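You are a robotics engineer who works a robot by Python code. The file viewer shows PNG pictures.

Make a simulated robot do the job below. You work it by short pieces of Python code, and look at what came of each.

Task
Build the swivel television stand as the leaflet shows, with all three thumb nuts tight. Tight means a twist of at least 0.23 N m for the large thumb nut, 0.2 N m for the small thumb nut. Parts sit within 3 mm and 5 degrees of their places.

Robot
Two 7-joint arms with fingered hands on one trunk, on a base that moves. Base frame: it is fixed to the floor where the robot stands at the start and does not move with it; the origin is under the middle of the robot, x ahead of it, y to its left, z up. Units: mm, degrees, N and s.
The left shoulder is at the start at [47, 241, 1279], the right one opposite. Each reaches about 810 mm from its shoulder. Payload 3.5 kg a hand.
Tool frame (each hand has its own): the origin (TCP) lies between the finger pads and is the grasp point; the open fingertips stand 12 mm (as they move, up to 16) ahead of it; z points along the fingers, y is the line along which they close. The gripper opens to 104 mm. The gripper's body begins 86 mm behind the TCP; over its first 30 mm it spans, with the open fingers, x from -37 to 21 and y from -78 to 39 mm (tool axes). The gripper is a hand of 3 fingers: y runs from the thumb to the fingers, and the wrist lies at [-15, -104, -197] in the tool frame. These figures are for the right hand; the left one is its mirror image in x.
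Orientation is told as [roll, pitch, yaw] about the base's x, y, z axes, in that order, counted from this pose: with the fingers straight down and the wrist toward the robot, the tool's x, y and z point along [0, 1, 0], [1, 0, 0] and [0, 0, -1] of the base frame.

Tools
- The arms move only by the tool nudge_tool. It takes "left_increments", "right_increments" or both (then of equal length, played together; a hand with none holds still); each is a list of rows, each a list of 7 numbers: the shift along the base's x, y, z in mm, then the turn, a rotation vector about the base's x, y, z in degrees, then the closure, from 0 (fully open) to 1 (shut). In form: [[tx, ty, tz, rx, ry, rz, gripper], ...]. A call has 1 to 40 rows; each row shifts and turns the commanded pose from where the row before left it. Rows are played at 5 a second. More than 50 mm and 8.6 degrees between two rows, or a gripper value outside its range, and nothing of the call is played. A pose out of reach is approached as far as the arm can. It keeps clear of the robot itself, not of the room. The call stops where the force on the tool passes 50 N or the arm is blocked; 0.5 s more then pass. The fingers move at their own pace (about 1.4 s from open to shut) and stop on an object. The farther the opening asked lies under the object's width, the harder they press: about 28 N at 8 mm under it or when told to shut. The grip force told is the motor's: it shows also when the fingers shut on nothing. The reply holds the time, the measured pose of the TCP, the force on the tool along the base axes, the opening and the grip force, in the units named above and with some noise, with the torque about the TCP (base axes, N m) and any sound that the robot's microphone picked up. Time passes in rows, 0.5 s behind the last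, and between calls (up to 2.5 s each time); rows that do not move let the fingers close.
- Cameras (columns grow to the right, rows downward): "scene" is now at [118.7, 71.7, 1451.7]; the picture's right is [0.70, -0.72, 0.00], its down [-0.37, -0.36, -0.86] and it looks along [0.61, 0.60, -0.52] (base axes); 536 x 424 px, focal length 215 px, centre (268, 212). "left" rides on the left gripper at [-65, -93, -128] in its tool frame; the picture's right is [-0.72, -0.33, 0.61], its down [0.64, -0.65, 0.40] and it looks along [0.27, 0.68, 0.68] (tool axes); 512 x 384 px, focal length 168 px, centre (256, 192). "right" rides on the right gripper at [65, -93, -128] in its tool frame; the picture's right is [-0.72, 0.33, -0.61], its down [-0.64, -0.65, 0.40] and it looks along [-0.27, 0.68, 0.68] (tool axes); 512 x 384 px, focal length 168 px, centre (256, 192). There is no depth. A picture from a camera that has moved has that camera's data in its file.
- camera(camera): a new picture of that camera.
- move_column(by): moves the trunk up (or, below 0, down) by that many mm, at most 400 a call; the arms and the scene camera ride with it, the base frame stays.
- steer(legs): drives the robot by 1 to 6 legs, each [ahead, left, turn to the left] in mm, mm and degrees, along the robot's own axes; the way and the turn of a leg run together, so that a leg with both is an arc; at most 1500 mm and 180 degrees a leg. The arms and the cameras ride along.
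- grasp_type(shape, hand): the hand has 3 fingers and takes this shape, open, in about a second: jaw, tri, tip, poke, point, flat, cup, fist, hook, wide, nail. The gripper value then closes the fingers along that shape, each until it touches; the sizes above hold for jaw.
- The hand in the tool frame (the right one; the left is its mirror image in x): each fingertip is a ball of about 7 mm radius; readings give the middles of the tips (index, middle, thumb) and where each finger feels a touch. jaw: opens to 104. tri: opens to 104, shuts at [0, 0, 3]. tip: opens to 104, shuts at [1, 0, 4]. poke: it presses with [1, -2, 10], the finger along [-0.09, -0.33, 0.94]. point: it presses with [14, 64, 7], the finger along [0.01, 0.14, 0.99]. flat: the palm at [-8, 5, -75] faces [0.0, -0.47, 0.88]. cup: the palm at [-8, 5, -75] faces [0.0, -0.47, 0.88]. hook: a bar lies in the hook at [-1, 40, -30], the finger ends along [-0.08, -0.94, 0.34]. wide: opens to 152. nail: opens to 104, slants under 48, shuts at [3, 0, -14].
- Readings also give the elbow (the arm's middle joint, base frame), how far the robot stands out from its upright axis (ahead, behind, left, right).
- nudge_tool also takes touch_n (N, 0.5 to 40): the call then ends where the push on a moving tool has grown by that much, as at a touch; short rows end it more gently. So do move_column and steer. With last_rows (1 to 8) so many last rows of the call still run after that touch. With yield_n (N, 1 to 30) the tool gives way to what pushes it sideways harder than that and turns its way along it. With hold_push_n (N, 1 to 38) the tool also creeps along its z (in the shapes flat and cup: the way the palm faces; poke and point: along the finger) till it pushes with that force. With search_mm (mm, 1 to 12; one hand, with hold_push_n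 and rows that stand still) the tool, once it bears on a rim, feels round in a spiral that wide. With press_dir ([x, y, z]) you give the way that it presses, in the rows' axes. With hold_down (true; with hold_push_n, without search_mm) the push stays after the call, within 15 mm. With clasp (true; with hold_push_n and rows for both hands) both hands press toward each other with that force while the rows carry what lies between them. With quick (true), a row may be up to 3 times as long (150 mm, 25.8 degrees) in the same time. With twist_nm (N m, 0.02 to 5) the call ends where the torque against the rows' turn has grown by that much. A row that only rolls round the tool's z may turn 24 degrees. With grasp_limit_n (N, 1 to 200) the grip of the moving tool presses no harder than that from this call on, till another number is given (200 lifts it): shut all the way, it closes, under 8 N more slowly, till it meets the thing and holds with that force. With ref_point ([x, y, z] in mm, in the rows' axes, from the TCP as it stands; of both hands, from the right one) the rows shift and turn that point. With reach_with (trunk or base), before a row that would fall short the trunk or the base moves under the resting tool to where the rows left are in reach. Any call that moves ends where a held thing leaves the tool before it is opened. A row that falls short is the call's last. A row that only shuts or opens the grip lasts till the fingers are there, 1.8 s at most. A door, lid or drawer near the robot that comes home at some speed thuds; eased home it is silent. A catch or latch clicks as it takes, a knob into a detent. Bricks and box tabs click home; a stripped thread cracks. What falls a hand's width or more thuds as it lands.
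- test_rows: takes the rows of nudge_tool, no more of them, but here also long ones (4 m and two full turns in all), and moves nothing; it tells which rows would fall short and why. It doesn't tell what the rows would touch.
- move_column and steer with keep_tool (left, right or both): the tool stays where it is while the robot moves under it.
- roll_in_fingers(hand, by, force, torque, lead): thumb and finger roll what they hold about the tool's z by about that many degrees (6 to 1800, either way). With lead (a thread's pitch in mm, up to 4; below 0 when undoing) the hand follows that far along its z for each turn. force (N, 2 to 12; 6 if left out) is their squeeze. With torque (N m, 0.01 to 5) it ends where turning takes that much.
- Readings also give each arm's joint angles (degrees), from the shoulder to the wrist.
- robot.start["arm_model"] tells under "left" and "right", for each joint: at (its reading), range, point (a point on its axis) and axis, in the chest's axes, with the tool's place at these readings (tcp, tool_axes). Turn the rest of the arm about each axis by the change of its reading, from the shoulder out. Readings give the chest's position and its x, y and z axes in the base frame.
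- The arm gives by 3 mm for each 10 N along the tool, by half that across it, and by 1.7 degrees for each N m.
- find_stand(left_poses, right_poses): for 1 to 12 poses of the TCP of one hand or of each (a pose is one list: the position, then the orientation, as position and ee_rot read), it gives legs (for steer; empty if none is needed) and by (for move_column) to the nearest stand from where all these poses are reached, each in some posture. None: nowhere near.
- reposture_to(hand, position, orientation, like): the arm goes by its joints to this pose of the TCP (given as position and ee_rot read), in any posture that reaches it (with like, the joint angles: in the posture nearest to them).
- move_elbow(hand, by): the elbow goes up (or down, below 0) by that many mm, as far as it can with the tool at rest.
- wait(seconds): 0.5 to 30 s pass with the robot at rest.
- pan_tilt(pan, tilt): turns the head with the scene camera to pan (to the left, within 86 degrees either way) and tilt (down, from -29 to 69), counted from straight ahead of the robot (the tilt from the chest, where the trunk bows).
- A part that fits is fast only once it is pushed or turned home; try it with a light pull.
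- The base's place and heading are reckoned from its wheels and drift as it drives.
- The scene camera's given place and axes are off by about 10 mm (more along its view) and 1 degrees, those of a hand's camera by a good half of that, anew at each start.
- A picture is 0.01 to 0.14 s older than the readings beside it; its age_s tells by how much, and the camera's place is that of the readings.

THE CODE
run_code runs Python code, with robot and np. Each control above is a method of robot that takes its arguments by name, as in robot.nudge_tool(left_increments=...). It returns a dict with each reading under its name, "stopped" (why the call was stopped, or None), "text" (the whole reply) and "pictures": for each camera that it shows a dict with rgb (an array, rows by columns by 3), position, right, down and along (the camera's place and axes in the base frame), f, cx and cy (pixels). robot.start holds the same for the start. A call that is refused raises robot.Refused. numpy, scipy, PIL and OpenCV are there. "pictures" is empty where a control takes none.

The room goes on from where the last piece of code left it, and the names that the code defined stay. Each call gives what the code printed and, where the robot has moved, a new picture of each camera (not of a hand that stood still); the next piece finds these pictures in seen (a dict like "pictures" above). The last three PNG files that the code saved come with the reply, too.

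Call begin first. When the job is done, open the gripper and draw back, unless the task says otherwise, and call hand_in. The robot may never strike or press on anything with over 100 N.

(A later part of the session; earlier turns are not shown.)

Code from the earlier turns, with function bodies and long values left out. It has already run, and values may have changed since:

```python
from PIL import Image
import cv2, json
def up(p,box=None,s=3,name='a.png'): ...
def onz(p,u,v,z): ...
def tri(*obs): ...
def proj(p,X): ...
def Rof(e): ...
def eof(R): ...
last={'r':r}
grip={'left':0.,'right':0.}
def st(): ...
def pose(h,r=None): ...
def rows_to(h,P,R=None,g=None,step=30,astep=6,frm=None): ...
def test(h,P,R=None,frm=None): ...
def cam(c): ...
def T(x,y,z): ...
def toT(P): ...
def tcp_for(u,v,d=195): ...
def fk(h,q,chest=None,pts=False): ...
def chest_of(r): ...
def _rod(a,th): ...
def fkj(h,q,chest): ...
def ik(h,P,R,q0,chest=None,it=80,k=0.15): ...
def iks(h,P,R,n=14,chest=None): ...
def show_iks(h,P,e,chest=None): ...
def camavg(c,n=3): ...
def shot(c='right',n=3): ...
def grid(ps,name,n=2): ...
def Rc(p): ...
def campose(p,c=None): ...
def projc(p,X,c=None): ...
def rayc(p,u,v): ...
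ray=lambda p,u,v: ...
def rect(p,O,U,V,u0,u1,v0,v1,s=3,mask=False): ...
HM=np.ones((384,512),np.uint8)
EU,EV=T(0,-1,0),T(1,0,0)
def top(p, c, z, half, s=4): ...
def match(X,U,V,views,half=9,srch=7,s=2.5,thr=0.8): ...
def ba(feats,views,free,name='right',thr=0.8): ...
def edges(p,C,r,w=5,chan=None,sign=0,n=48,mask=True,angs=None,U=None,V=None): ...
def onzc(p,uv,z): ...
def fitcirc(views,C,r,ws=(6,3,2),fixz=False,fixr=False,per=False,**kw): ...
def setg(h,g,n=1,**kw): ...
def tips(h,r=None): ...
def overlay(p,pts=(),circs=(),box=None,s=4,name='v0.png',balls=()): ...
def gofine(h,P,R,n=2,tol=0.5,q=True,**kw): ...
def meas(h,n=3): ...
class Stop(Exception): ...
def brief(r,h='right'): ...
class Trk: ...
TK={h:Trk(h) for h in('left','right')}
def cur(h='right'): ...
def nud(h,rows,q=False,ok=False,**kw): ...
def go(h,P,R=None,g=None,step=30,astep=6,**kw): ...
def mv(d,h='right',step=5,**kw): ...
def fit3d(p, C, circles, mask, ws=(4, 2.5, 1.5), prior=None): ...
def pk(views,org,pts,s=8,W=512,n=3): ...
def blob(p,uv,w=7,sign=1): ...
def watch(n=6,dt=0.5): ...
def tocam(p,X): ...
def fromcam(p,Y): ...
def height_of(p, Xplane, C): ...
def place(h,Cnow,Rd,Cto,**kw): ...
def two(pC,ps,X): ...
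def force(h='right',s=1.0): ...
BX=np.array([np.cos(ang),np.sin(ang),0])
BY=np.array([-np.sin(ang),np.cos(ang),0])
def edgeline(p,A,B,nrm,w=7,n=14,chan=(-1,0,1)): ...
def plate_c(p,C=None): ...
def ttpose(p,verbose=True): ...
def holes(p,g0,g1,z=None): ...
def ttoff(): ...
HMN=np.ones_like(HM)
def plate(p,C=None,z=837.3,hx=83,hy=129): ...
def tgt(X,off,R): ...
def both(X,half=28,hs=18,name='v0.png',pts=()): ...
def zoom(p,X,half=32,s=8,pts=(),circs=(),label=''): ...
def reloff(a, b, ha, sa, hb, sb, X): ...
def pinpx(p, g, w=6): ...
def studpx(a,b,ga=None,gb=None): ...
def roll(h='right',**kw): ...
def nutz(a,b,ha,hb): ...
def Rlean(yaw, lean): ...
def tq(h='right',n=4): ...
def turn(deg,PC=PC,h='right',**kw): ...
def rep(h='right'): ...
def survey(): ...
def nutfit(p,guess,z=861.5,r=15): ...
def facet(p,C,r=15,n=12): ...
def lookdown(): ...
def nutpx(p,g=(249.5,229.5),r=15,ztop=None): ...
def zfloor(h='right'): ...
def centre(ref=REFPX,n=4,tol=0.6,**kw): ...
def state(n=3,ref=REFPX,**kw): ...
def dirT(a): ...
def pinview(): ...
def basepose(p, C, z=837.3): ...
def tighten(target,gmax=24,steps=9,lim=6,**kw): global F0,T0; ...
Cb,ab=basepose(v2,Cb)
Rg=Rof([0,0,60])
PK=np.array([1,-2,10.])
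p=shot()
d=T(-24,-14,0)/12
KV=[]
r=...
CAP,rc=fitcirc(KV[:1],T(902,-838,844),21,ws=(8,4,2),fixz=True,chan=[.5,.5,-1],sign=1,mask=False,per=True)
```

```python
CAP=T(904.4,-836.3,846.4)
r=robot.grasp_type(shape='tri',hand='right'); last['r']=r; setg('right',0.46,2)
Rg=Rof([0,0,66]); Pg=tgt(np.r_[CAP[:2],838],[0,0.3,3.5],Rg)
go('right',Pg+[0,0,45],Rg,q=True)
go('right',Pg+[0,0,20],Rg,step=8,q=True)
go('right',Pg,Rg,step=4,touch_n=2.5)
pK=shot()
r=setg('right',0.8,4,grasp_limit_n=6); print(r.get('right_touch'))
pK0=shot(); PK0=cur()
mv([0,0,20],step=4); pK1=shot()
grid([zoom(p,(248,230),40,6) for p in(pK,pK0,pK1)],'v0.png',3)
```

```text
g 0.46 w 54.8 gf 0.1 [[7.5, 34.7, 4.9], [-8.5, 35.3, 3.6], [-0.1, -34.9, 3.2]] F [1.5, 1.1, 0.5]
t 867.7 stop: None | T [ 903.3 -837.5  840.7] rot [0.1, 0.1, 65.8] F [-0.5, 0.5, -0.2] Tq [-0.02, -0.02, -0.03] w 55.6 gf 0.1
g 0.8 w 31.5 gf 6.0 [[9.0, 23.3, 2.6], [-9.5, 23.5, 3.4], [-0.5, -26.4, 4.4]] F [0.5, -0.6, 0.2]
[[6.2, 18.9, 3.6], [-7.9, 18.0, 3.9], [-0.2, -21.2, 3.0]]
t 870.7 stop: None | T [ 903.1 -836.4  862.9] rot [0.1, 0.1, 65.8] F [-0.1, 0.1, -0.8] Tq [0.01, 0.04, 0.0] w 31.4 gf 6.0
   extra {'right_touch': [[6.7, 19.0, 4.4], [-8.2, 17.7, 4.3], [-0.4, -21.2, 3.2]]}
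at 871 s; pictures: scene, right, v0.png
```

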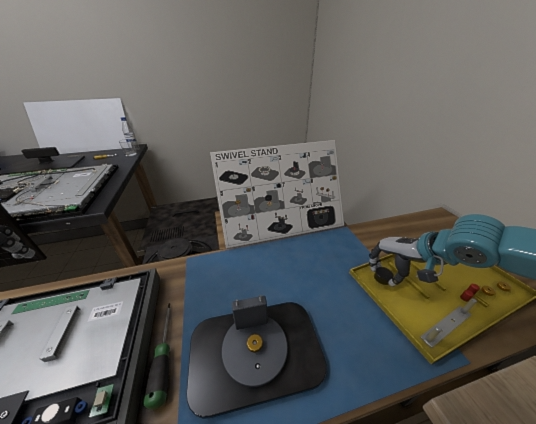

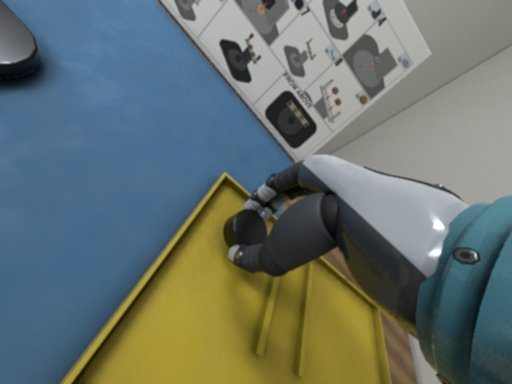

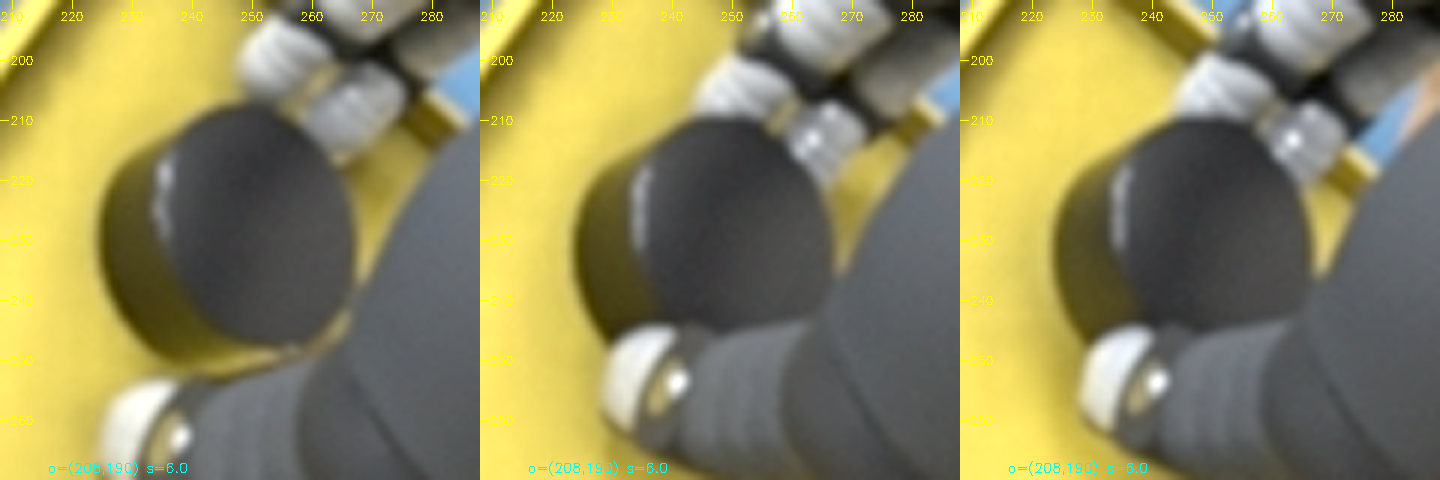

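```python
KT=np.array([-0.3,-0.6,16.5])
P,R=PK0; Kb=P+R@KT; d=Kb-campose(pK0)[0]; a0=np.degrees(np.arctan2(d@EV,d@EU))
Kb2,rb=fitcirc([pK1],cur()[0]+cur()[1]@KT,20.3,ws=(3,2),fixz=True,fixr=True,chan=[.5,.5,-1],sign=1,mask=False,angs=a0+180+np.arange(-80,30,4))
print('bottom centre in tool',cur()[1].T@(Kb2-cur()[0]))
mv([0,0,40],step=8,q=True)
go('right',T(850,-680,905),[0,0,115],step=15,astep=4,q=True)
Rg=Rof([0,0,145]); NB=T(835.8,-483.8,862)
go('right',tgt(NB+[0,0,14]-BY*70,KT,Rg),Rg,step=15,astep=4,q=True)
go('right',tgt(NB+[0,0,6]-BX*38+BY*8,KT,Rg),Rg,step=8,touch_n=3)
a1,b1_=both(NB-BX*20,half=40,hs=36,pts=[NB])
```

```text
circle [ 903.48 -837.39  845.12] r 20.30 n 28 views 1 mad 0.08
bottom centre in tool [-0.86 -0.42 16.5 ]
t 881.6 stop: None | T [ 797.8 -471.4  885.5] rot [0.1, 0.1, 145.3] F [0.1, 0.6, 0.8] Tq [0.01, -0.03, 0.02] w 33.2 gf 5.7
   extra {'right_touch': [[5.6, 19.0, 5.5], [-8.6, 18.0, 4.2], [-1.0, -21.5, 2.8]]}
at 882 s; pictures: scene, right, v0.png
```

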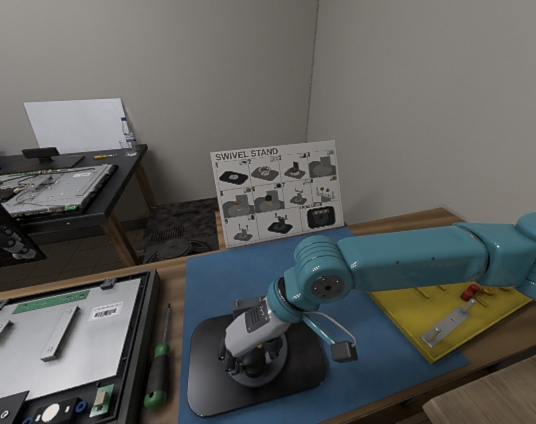

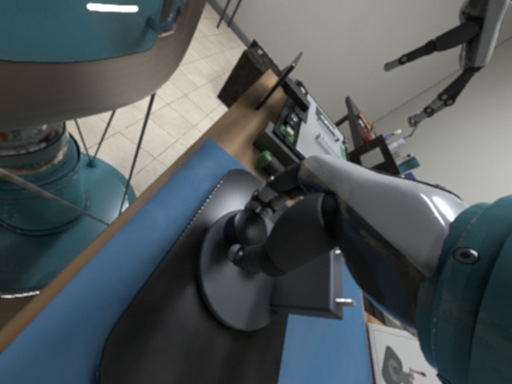

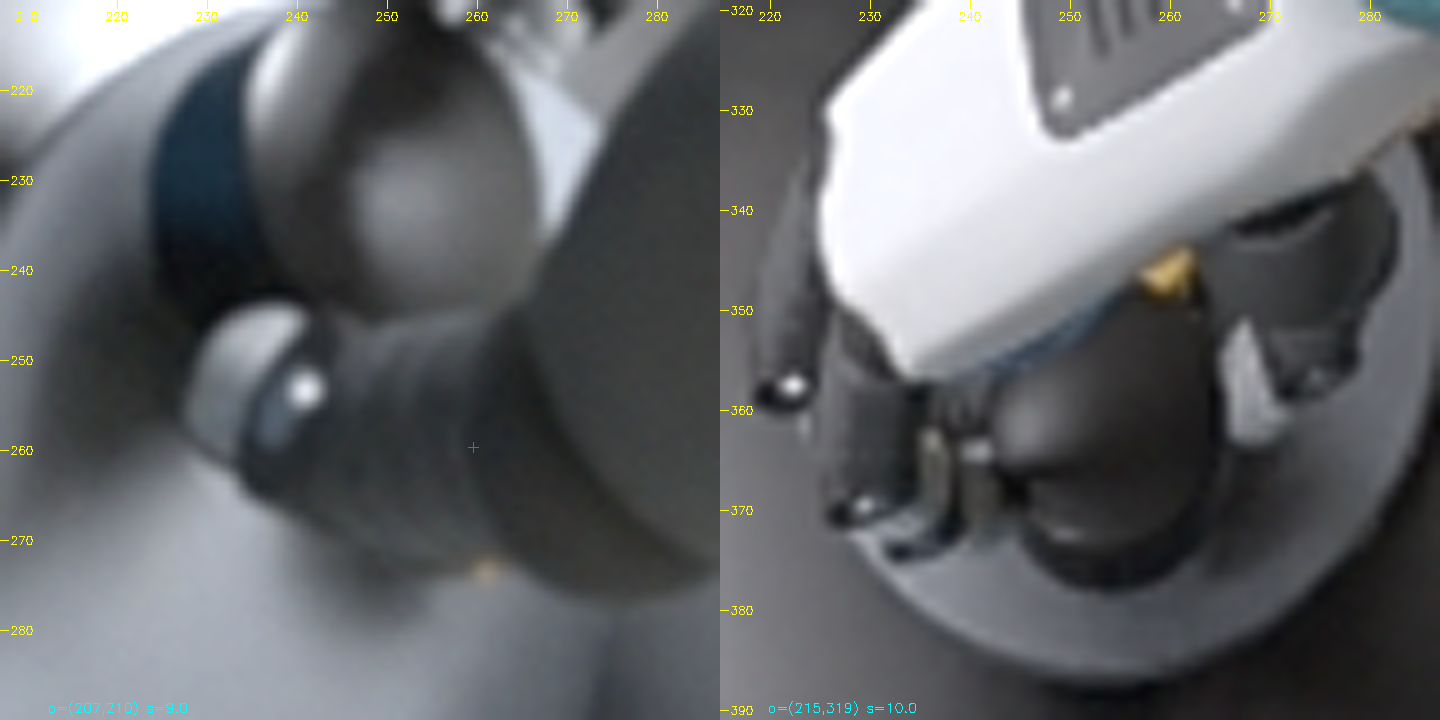

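```python
Yk=tocam(pK1,Kb2)
HMT=np.ones_like(HM); cv2.fillPoly(HMT,[np.array([(220,225),(240,200),(255,185),(270,175),(305,150),(345,150),(512,188),(512,384),(413,384),(408,328),(335,300),(262,295),(225,270)])],0)
def discoff(Y,z=848):
    p=shot(n=2); D,_=fitcirc([p],np.r_[NB[:2],z],65,ws=(5,3,2),fixz=True,fixr=True,chan=[.33]*3,sign=-1,mask=HMT,angs=np.arange(130,380,4))
    d=(D-fromcam(p,Y)); print('   off',toT(d)); return p,D,d
go('right',tgt(NB+[0,0,5],KT,Rg),Rg,step=6,touch_n=3)
for i in range(3):
    p,D,d=discoff(Yk)
    if np.linalg.norm(d[:2])<0.7: break
    mv(d*[0.8,0.8,0],q=True)
a=overlay(p,[D,fromcam(p,Yk)],[(D,65),(D+[0,0,14],15),(fromcam(p,Yk),20.3)],(160,160,320,320),4.5,None); b=shot('scene',4)
grid([a,zoom(b,(255,343),36,10)],'v0.png')
```

```text
t 883.5 stop: None | T [ 836.  -483.9  882.5] rot [0.1, 0.1, 144.8] F [0.7, 0.3, -0.4] Tq [-0.03, -0.02, -0.02] w 34.0 gf 6.1
   extra {'right_touch': [[5.5, 18.8, 3.9], [-8.1, 18.1, 3.8], [-1.0, -20.4, 2.9]]}
circle [ 837.97 -482.49  848.  ] r 65.00 n 42 views 1 mad 0.29
   off [  0.97   2.44 -17.05]
circle [ 837.52 -482.19  848.  ] r 65.00 n 42 views 1 mad 0.20
   off [  0.62   0.69 -18.57]
circle [ 837.47 -482.18  848.  ] r 65.00 n 42 views 1 mad 0.18
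   off [  0.61   0.74 -18.6 ]
at 885 s; pictures: scene, right, v0.png
```

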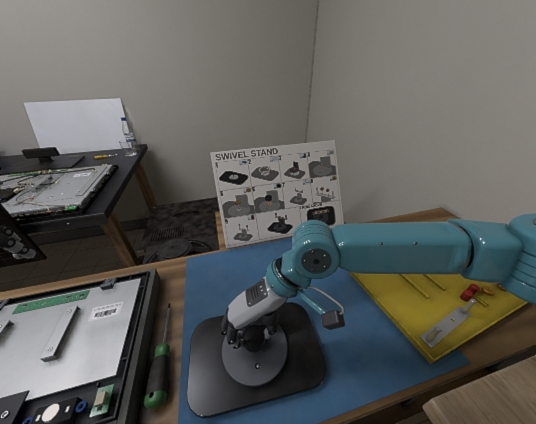

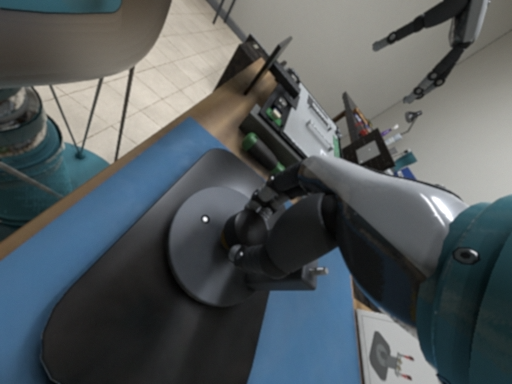

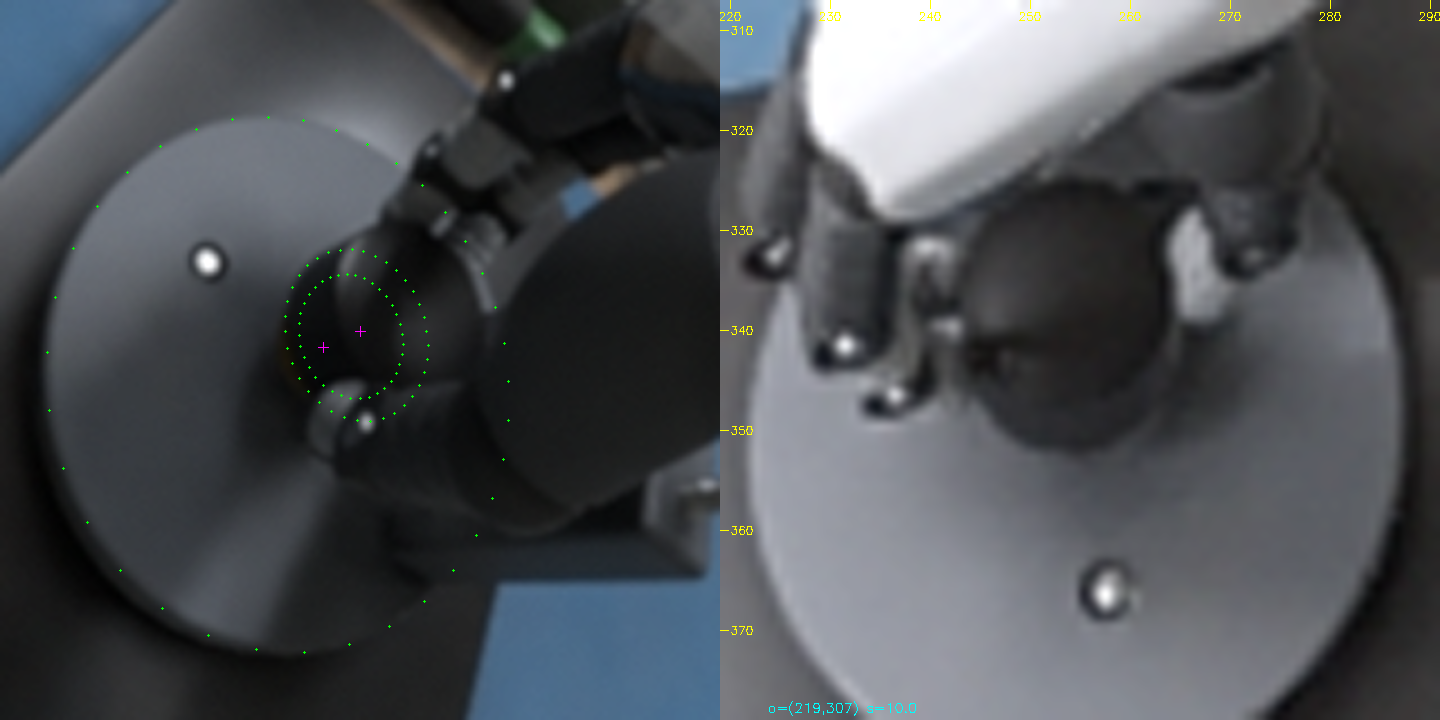

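```python
for i in range(12):
    mv([0,0,-2],step=1,q=True); F=force(s=0.6)
    if F[2]>2.0 or np.linalg.norm(F[:2])>4: break
p,D,d=discoff(Yk); print(last['r'].get('right_touch'))
a=overlay(p,[D],[(D,20.3)],(160,160,320,320),4.5,None); b=shot('scene',4)
grid([a,zoom(b,(255,343),36,10)],'v0.png')
```

```text
F(T) [-0.02  0.1  -0.4 ] Tq(T) [0.   0.   0.02] pos [ 836.8 -480.8  881.5] w 33.2
  F(T) [-0.15 -0.1  -0.12] Tq(T) [-0.    0.02  0.01] pos [ 838.3 -481.   879.8] w 34.1
  F(T) [ 0.07 -0.24 -0.17] Tq(T) [-0.02  0.03  0.  ] pos [ 838.6 -481.4  878.3] w 33.7
  F(T) [-0.   0.1 -0.1] Tq(T) [ 0.03  0.01 -0.02] pos [ 836.6 -480.9  876. ] w 33.7
  F(T) [ 0.13 -0.16 -0.04] Tq(T) [-0.03  0.04 -0.01] pos [ 837.3 -478.8  873.6] w 33.7
  F(T) [-0.42  0.5  -0.36] Tq(T) [-0.01 -0.01  0.  ] pos [ 837.5 -481.1  872. ] w 33.7
  F(T) [-0.13  0.32 -0.02] Tq(T) [-0.04 -0.03  0.  ] pos [ 836.8 -479.6  868.8] w 33.7
  F(T) [ 0.13  0.24 -0.18] Tq(T) [ 0.02 -0.01 -0.03] pos [ 837.1 -481.   868. ] w 33.7
  F(T) [-0.28 -0.26 -0.07] Tq(T) [-0.02 -0.05  0.01] pos [ 837.  -480.8  865.3] w 33.7
  F(T) [-0.12  0.02  0.28] Tq(T) [-0.02 -0.04  0.  ] pos [ 838.1 -482.2  863.5] w 33.7
  F(T) [-0.09 -0.47  2.18] Tq(T) [-0.01 -0.05  0.  ] pos [ 838.1 -481.7  862.3] w 32.9
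circle [ 838.33 -482.4   848.  ] r 65.00 n 44 views 1 mad 0.17
   off [-0.46 -1.07  2.61]
[[5.8, 19.2, 3.1], [-8.5, 18.1, 4.5], [-0.2, -20.6, 3.0]]
at 899 s; pictures: scene, right, v0.png
```

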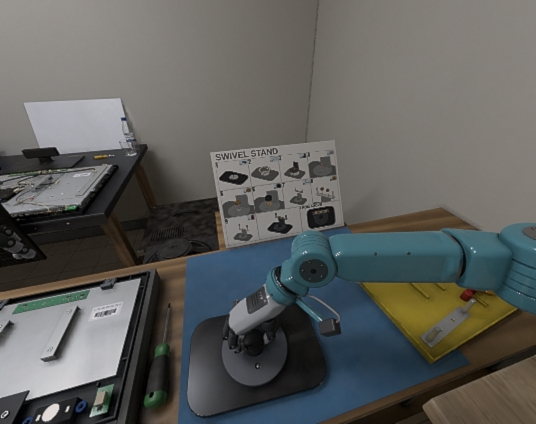

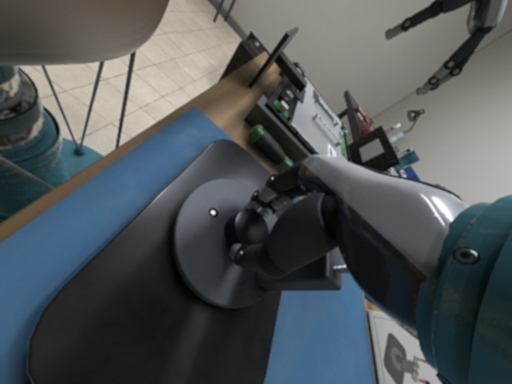

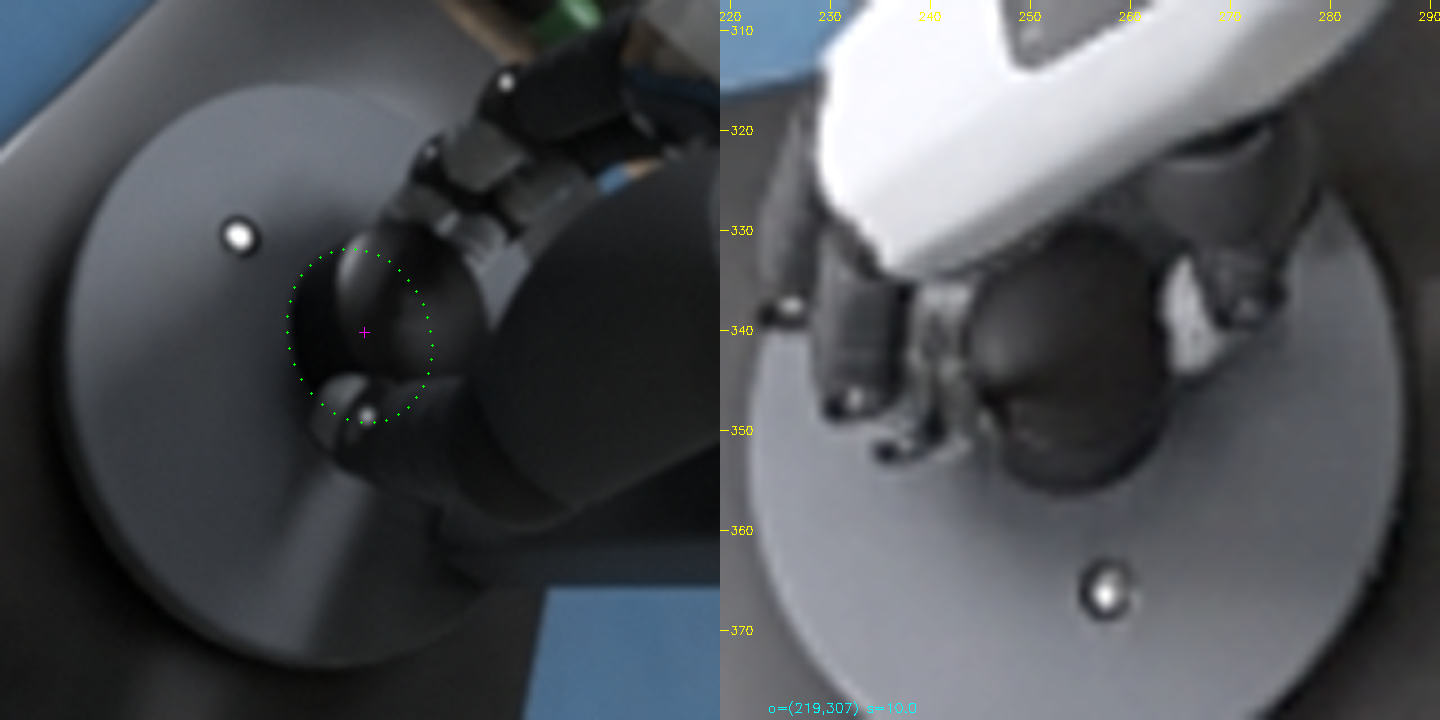

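```python
mv(T(-0.4,-1.3,0.6),q=True); force()
mv([0,0,-2],step=1,q=True); force()
mv([0,0,1.5],q=True)
setg('right',0.46,2,grasp_limit_n=200)
TK['right'].reset(last['r'])
mv([0,0,30],step=5,q=True,touch_n=3)
mv(-BX*25+[0,0,25],step=8,q=True)
go('right',T(800,-560,960),[0,0,125],q=True); v1=shot()
go('right',T(900,-560,985),[0,0,75],q=True)
go('right',T(915,-552,985),[0,0,60],q=True); v2=shot(); Cb,ab=basepose(v2,Cb)
D,_=fitcirc([v2],np.r_[Cb[:2],848],65,ws=(3,2),fixz=True,chan=[.33]*3,sign=-1,mask=HMN,angs=np.arange(140,400,5))
K,_=fitcirc([v2],np.r_[Cb[:2],866],20.3,ws=(3,2),fixz=True,chan=[.33]*3,sign=1,mask=HMN)
grid([top(v2,toT(Cb),866,70,5),cv2.resize(zoom(v1,D+[0,0,10],35,10),(700,700))],'v0.png')
```

```text
F(T) [-0.04  0.22  0.57] Tq(T) [ 0.02 -0.01 -0.02] pos [ 837.2 -481.9  862.3] w 32.9
  F(T) [-0.98  0.14  4.42] Tq(T) [-0.03  0.01  0.  ] pos [ 837.  -480.6  862. ] w 31.4
g 0.46 w 55.4 gf 0.1 [[8.9, 35.2, 4.0], [-9.3, 35.0, 4.1], [-0.3, -35.5, 2.7]] F [0.7, 0.0, 0.5]
base [ 836.38 -483.29] heading(T) -3.76 71
circle [ 835.29 -482.76  848.  ] r 64.28 n 49 views 1 mad 0.10
circle [ 835.49 -482.48  866.  ] r 21.18 n 32 views 1 mad 0.21
at 912 s; pictures: scene, right, v0.png
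```

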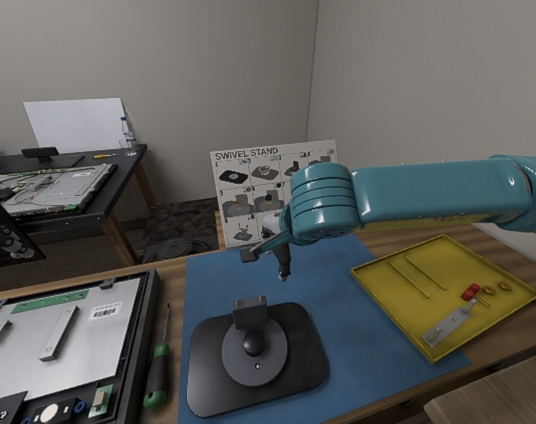

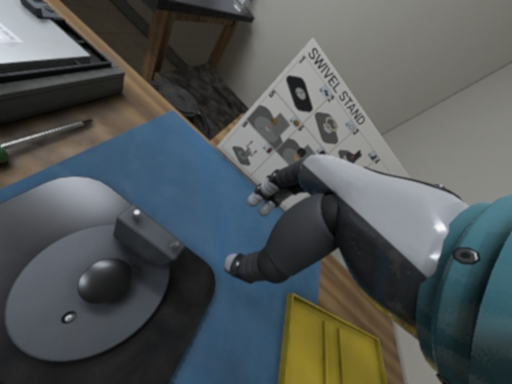

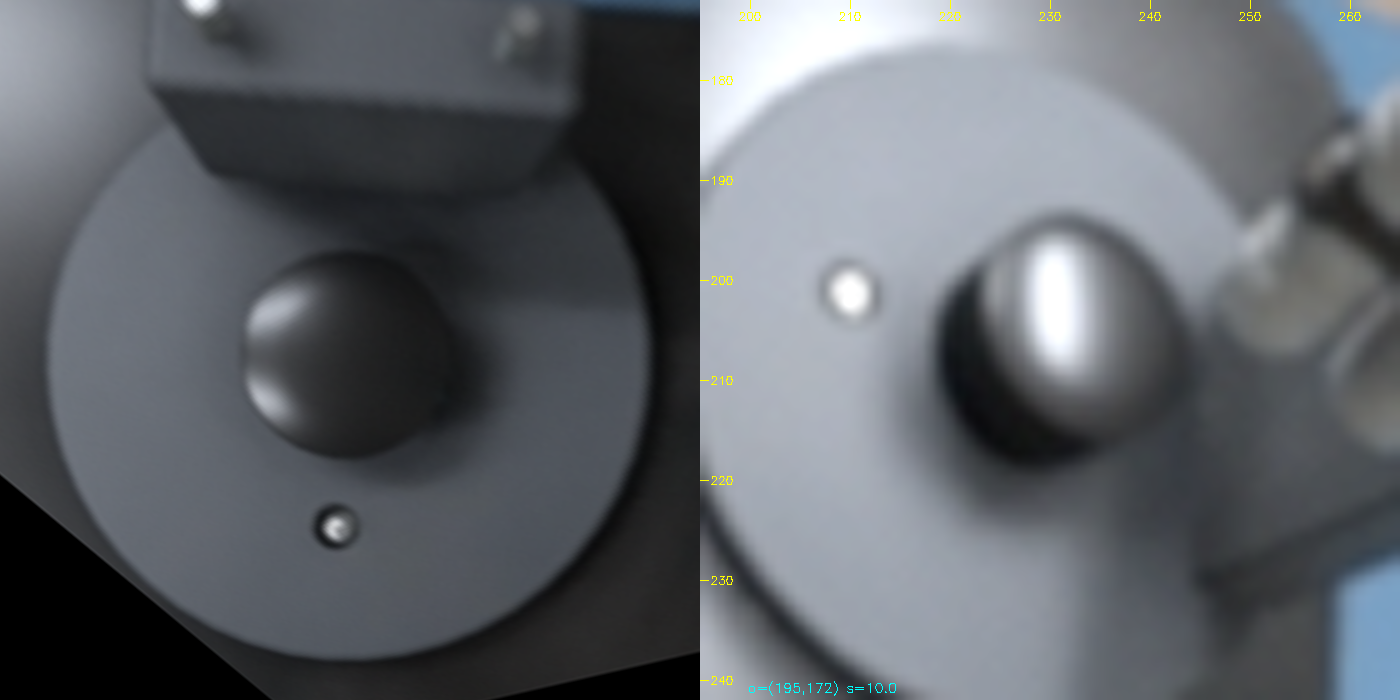

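```python
go('right',T(810,-560,975),[0,0,120],q=True)
r=robot.grasp_type(shape='poke',hand='right'); last['r']=r; grip['right']=0
Rg=Rof([0,0,145]); PK=np.array([4,2.5,11.8]); K=T(836.3,-482.8,869.7)
go('right',tgt(K+[0,0,50]-BX*15,PK,Rg),Rg,step=20,q=True)
go('right',tgt(K+[0,0,8],PK,Rg),Rg,step=6,touch_n=3,q=True)
r=mv([0,0,-14],step=1,touch_n=2,ok=True)
r=nud('right',[[0,0,0,0,0,0,0]]*12,hold_push_n=12,press_dir=[0,0,-1],ok=True); print([l for l in r['text'].split('\n') if 'sound' in l or 'click' in l])
mv([0,0,10],step=3,q=True)
r=mv([0,0,-14],step=1,touch_n=2,ok=True)
mv([0,0,25],step=6,q=True); mv(-BX*25+[0,0,40],step=10,q=True)
go('right',T(800,-680,950),[0,0,110],q=True)
r=robot.grasp_type(shape='jaw',hand='right'); last['r']=r; setg('right',0.6,2)
GV=[]
for P,e in [(T(850,-880,935),[0,0,80]),(T(850,-960,930),[0,0,55]),(T(790,-980,930),[0,0,20]),(T(770,-900,930),[0,0,66])]:
    r=go('right',P,e,q=True); GV.append(shot())
grid([rect(p,T(0,0,829),EU,EV,800,1000,720,820,5) for p in GV],'v0.png',1)
```

```text
t 922.3 stop: stopped in row 11 (right hand): the force on the tool changed by as much as was asked; the commanded pose now lies on the row's line, as far along as the tool got | T [ 839.7 -484.8  881. ] rot [0.3, 0.2, 145.2] F [0.7, 0.1, 0.8] Tq [0.02, 0.0, 0.0] w 0.0 gf 0.0
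   extra {'right_touch': [[5.4, 4.2, 10.8], None, None]}
t 925.2 stop: None | T [ 840.2 -485.8  880.7] rot [0.2, -0.2, 145.1] F [-1.2, -1.9, 10.8] Tq [-0.02, 0.06, -0.01] w 0.0 gf 0.1
   extra {'right_mean force': [-1.56, -0.86, 11.54], 'right_touch': [[5.0, 3.7, 9.4], None, None]}
[]
  tracker off by [ 0.5  0.6 -5.6]
t 928.5 stop: stopped in row 7 (right hand): the force on the tool changed by as much as was asked; the commanded pose now lies on the row's line, as far along as the tool got | T [ 839.8 -485.3  879.6] rot [0.2, -0.2, 145.1] F [0.3, 0.4, 0.8] Tq [-0.03, 0.01, -0.03] w 0.0 gf 0.0
   extra {'right_touch': [[4.8, 1.4, 9.9], None, None]}
g 0.6 w 40.6 gf 0.0 [[6.4, 28.4, 4.5], [-11.2, 27.0, 3.9], [-0.2, -28.1, 3.2]] F [-0.5, 0.2, -0.5]
at 943 s; pictures: scene, right, v0.png
```

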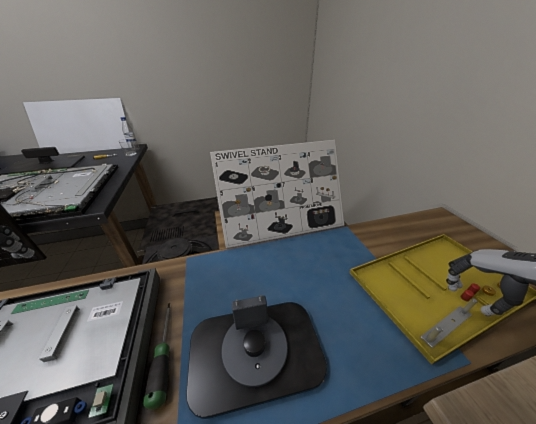

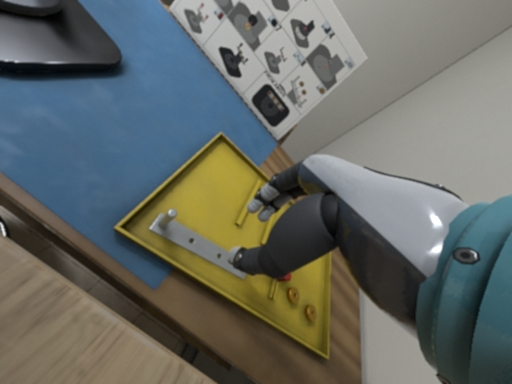

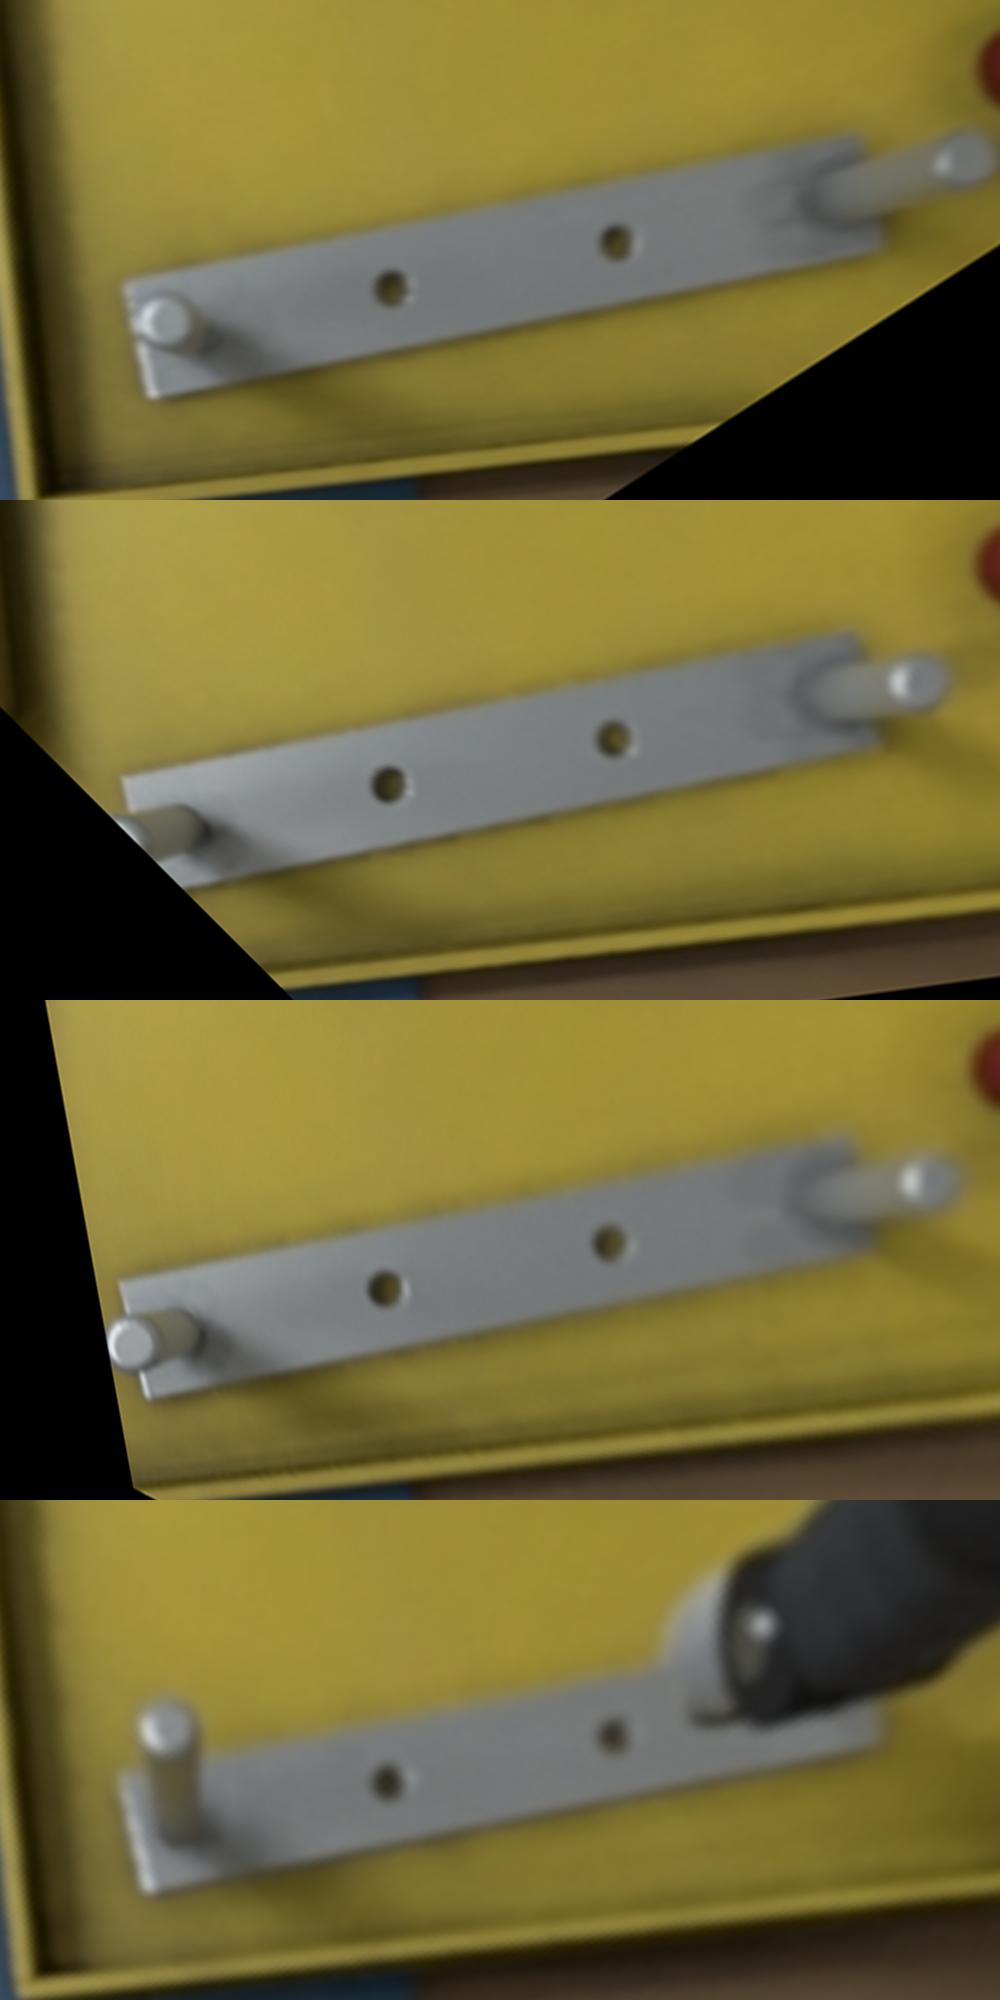

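```python
B1,_=fitcirc(GV[:3],T(763,-877.8,828.5),3.4,ws=(2.5,1.5),chan=[0,0,1],sign=1,mask=False)
B2,_=fitcirc(GV[:3],T(772,-922.6,828.5),3.4,ws=(2.5,1.5),chan=[0,0,1],sign=1,mask=False)
BC=(B1+B2)/2; print(toT(BC),np.linalg.norm(B1-B2),np.degrees(np.arctan2(*(B1-B2)[[1,0]]))-90)
r=robot.grasp_type(shape='poke',hand='right'); last['r']=r; grip['right']=0
Rg=Rof([0,0,70]); K=np.r_[BC[:2],828.5]+T(-3,0,0)
go('right',tgt(K+[0,0,60],PK,Rg),Rg,q=True)
go('right',tgt(K+[0,0,8],PK,Rg),Rg,step=8,touch_n=3,q=True)
r=mv([0,0,-14],step=1,touch_n=2,ok=True)
d=dirT(8)*2
r=nud('right',[[0,0,0,0,0,0,0]]*3+[[d[0],d[1],0,0,0,0,0]]*5,hold_push_n=4,press_dir=[0,0,-1],ok=True)
p=shot(); overlay(p,[B1,B2],[],(150,140,350,340),4.5);
```

```text
circle [ 762.56 -877.52  830.18] r 3.23 n 144 views 3 mad 0.32
circle [ 771.68 -922.25  830.39] r 3.10 n 144 views 3 mad 0.33
[ 767.12 -899.89  830.28] 45.650126454817496 71.52212167937597
t 950.6 stop: stopped in row 11 (right hand): the force on the tool changed by as much as was asked; the commanded pose now lies on the row's line, as far along as the tool got | T [ 761.8 -904.1  839.9] rot [-0.2, 0.2, 70.0] F [0.1, -0.2, 1.3] Tq [0.01, -0.02, -0.02] w 0.0 gf 0.0
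   extra {'right_touch': [[5.6, 3.2, 10.2], None, None]}
t 952.5 stop: None | T [ 770.7 -902.8  840. ] rot [-0.2, 0.2, 70.0] F [-1.0, -1.1, 2.7] Tq [0.03, 0.02, 0.01] w 0.0 gf 0.1
   extra {'right_touch': [[4.6, 4.6, 11.2], None, None]}
at 953 s; pictures: scene, right, v0.png
```

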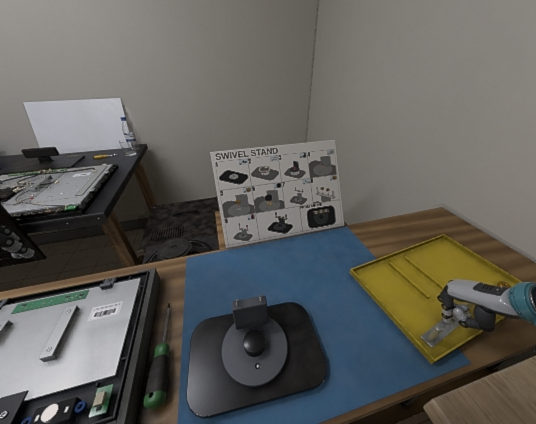

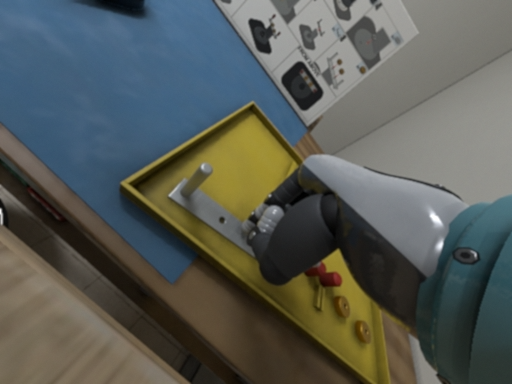

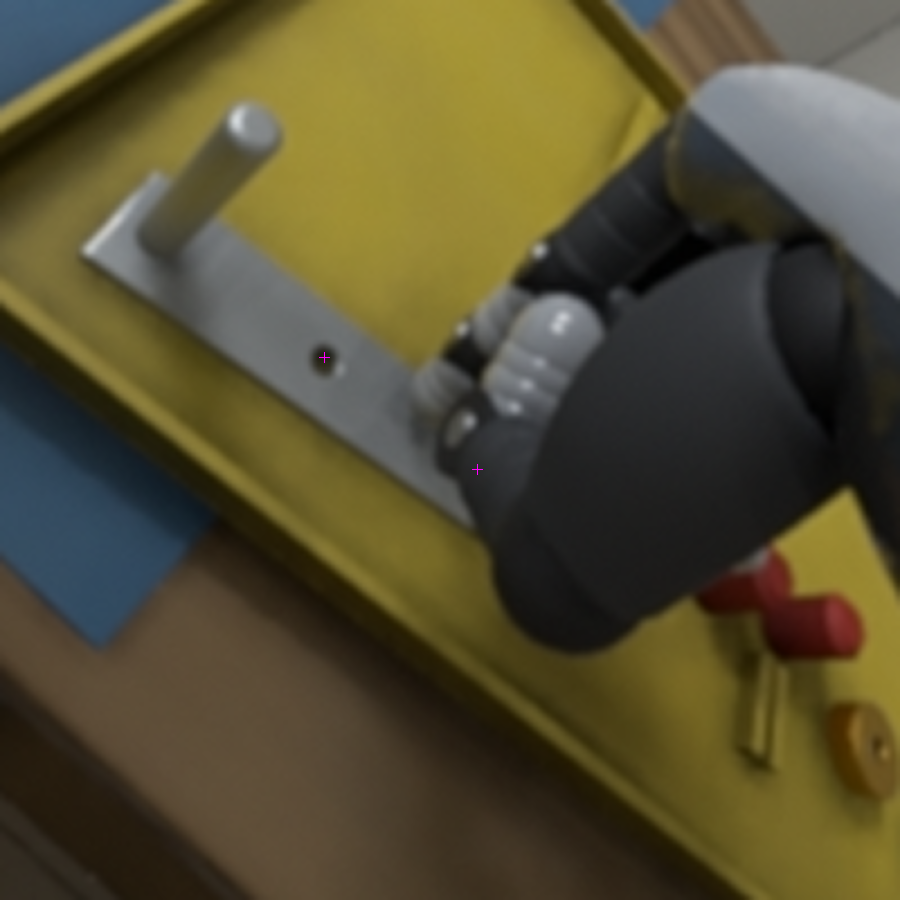

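```python
mv([0,0,12],step=4,q=True)
u=dirT(11.5); K=np.r_[BC[:2],824.8]-u*18
Rg=Rof([0,0,71.5]); PK=np.array([4.5,4,11.5])
go('right',tgt(K+[0,0,17],PK,Rg),Rg,step=5,q=True,touch_n=3)
r=mv([0,0,-22],step=1.5,touch_n=2,ok=True)
mv([0,0,1.2],q=True)
r=mv(u*14,step=2,touch_n=6)
p=shot(); overlay(p,[B1,B2],[],(150,140,350,340),4.5);
```

```text
t 958.1 stop: stopped in row 13 (right hand): the force on the tool changed by as much as was asked; the commanded pose now lies on the row's line, as far along as the tool got | T [ 748.6 -908.5  835.6] rot [0.2, 0.1, 71.6] F [0.1, -1.1, 0.2] Tq [0.0, 0.04, 0.0] w 0.0 gf 0.1
   extra {'right_touch': [[4.7, 2.9, 11.1], None, None]}
t 960.9 stop: None | T [ 761.5 -906.8  837.5] rot [0.2, 0.1, 71.6] F [-0.4, -1.0, 0.4] Tq [0.03, -0.02, -0.01] w 0.0 gf 0.1
   extra {'right_touch': [[4.6, 3.8, 8.5], None, None]}
at 961 s; pictures: scene, right, v0.png
```

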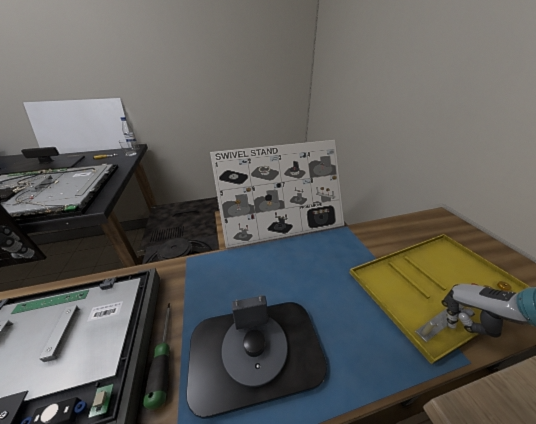

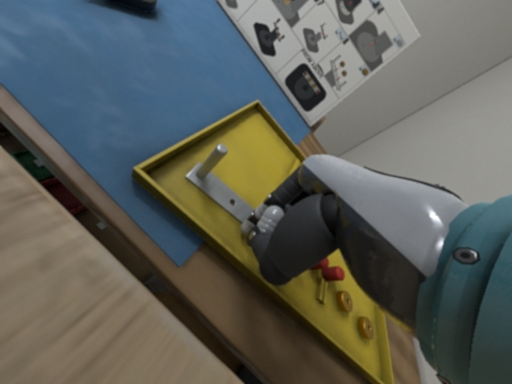

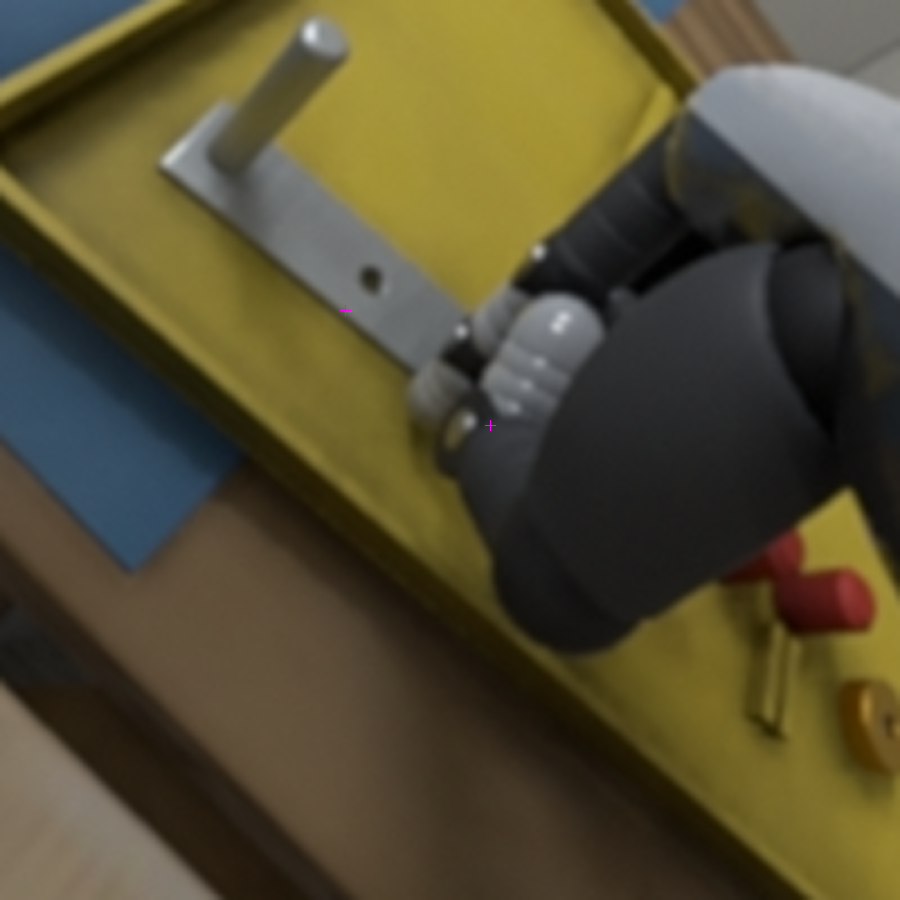

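```python
r=mv(u*21,step=2,touch_n=6)
mv(-u*4,q=True); mv([0,0,70],step=10,q=True)
r=robot.grasp_type(shape='nail',hand='right'); last['r']=r; setg('right',0.67,2)
GV=[]
for P,e in [(T(875,-950,925),[0,0,55]),(T(815,-975,925),[0,0,20]),(T(820,-900,925),[0,0,66])]:
    r=go('right',P,e,q=True); GV.append(shot())
grid([rect(p,T(0,0,829),EU,EV,800,1000,740,850,5) for p in GV[:2]],'v0.png',1)
```

```text
t 963.6 stop: None | T [ 781.6 -902.2  835.7] rot [0.2, 0.1, 71.6] F [0.3, -1.0, 0.0] Tq [0.0, -0.01, 0.01] w 0.0 gf 0.0
   extra {'right_touch': [[5.9, 5.5, 7.7], None, None]}
g 0.67 w 34.7 gf 0.1 [[2.4, 24.2, -14.5], [-8.9, -4.5, -48.1], [2.2, -25.2, -15.0]] F [-0.2, -0.1, 0.6]
at 974 s; pictures: scene, right, v0.png
```

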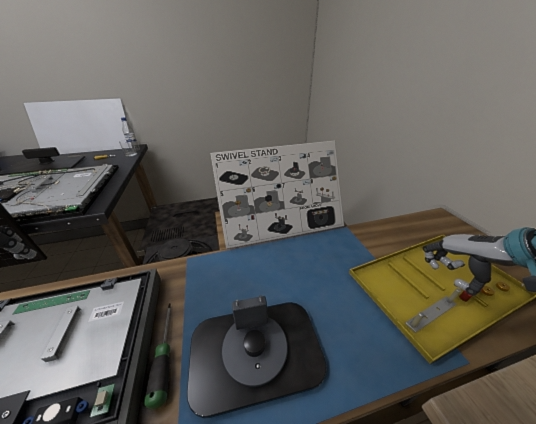

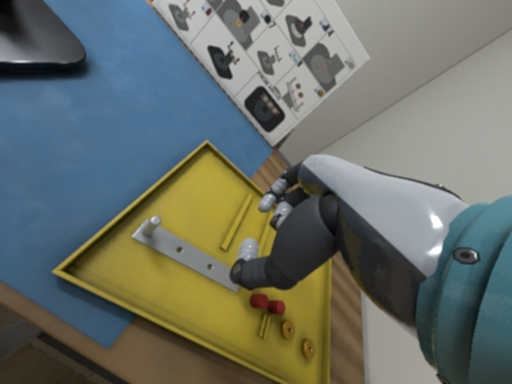

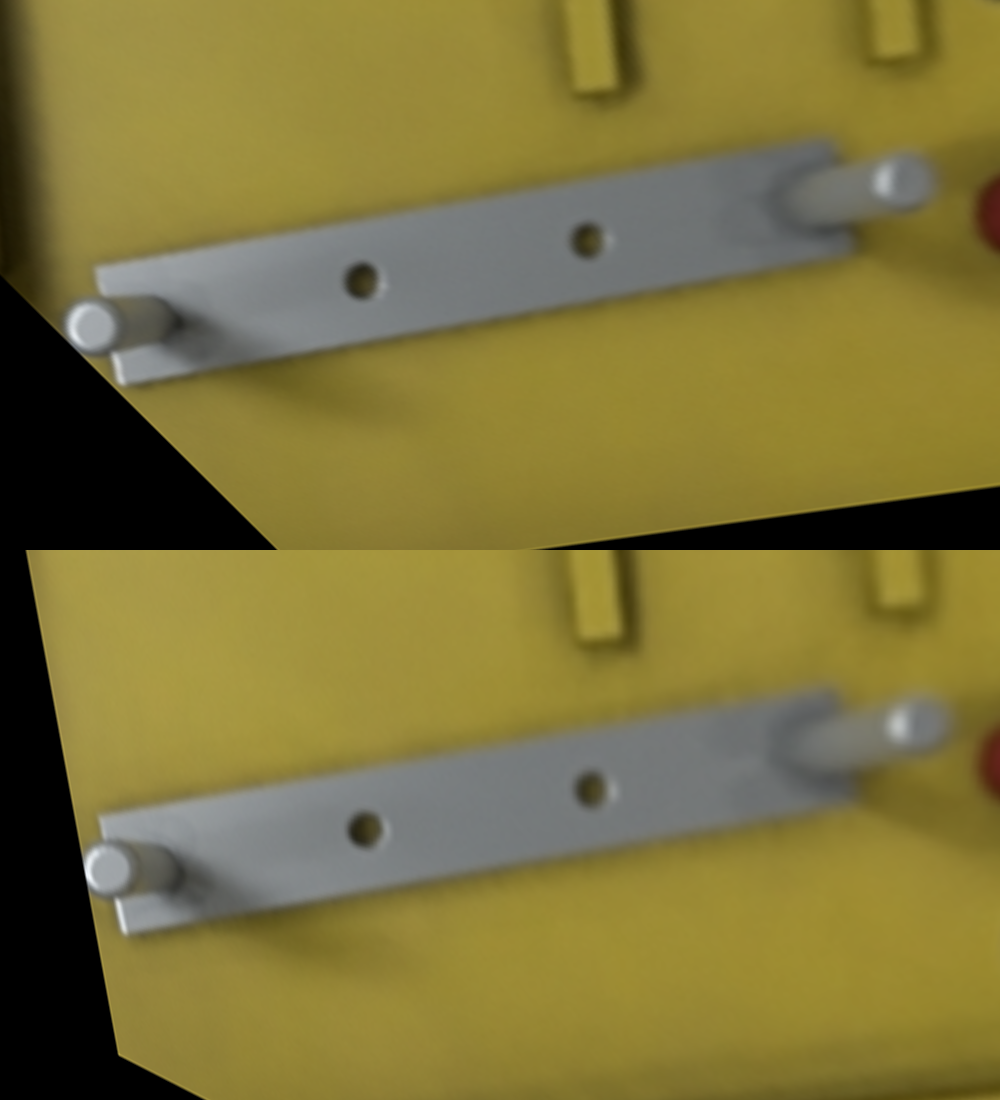

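```python
import inspect
p=shot(); s=shot('scene')
Image.fromarray(cv2.resize(p['rgb'],None,fx=2,fy=2,interpolation=cv2.INTER_CUBIC)).save('v0.png')
Image.fromarray(cv2.resize(s['rgb'],None,fx=2,fy=2,interpolation=cv2.INTER_CUBIC)).save('v1.png')
Image.fromarray(top(p,(798,-895),829,100,4)).save('v2.png')
print(toT(cur()[0]), last['r']['right_ee_rot'] if 'right_ee_rot' in last['r'] else last['r'].keys())
```

```text
[ 820.32 -900.04  925.27] [-0.2, -0.2, 66.0]
at 974 s; pictures: v0.png, v1.png, v2.png
```

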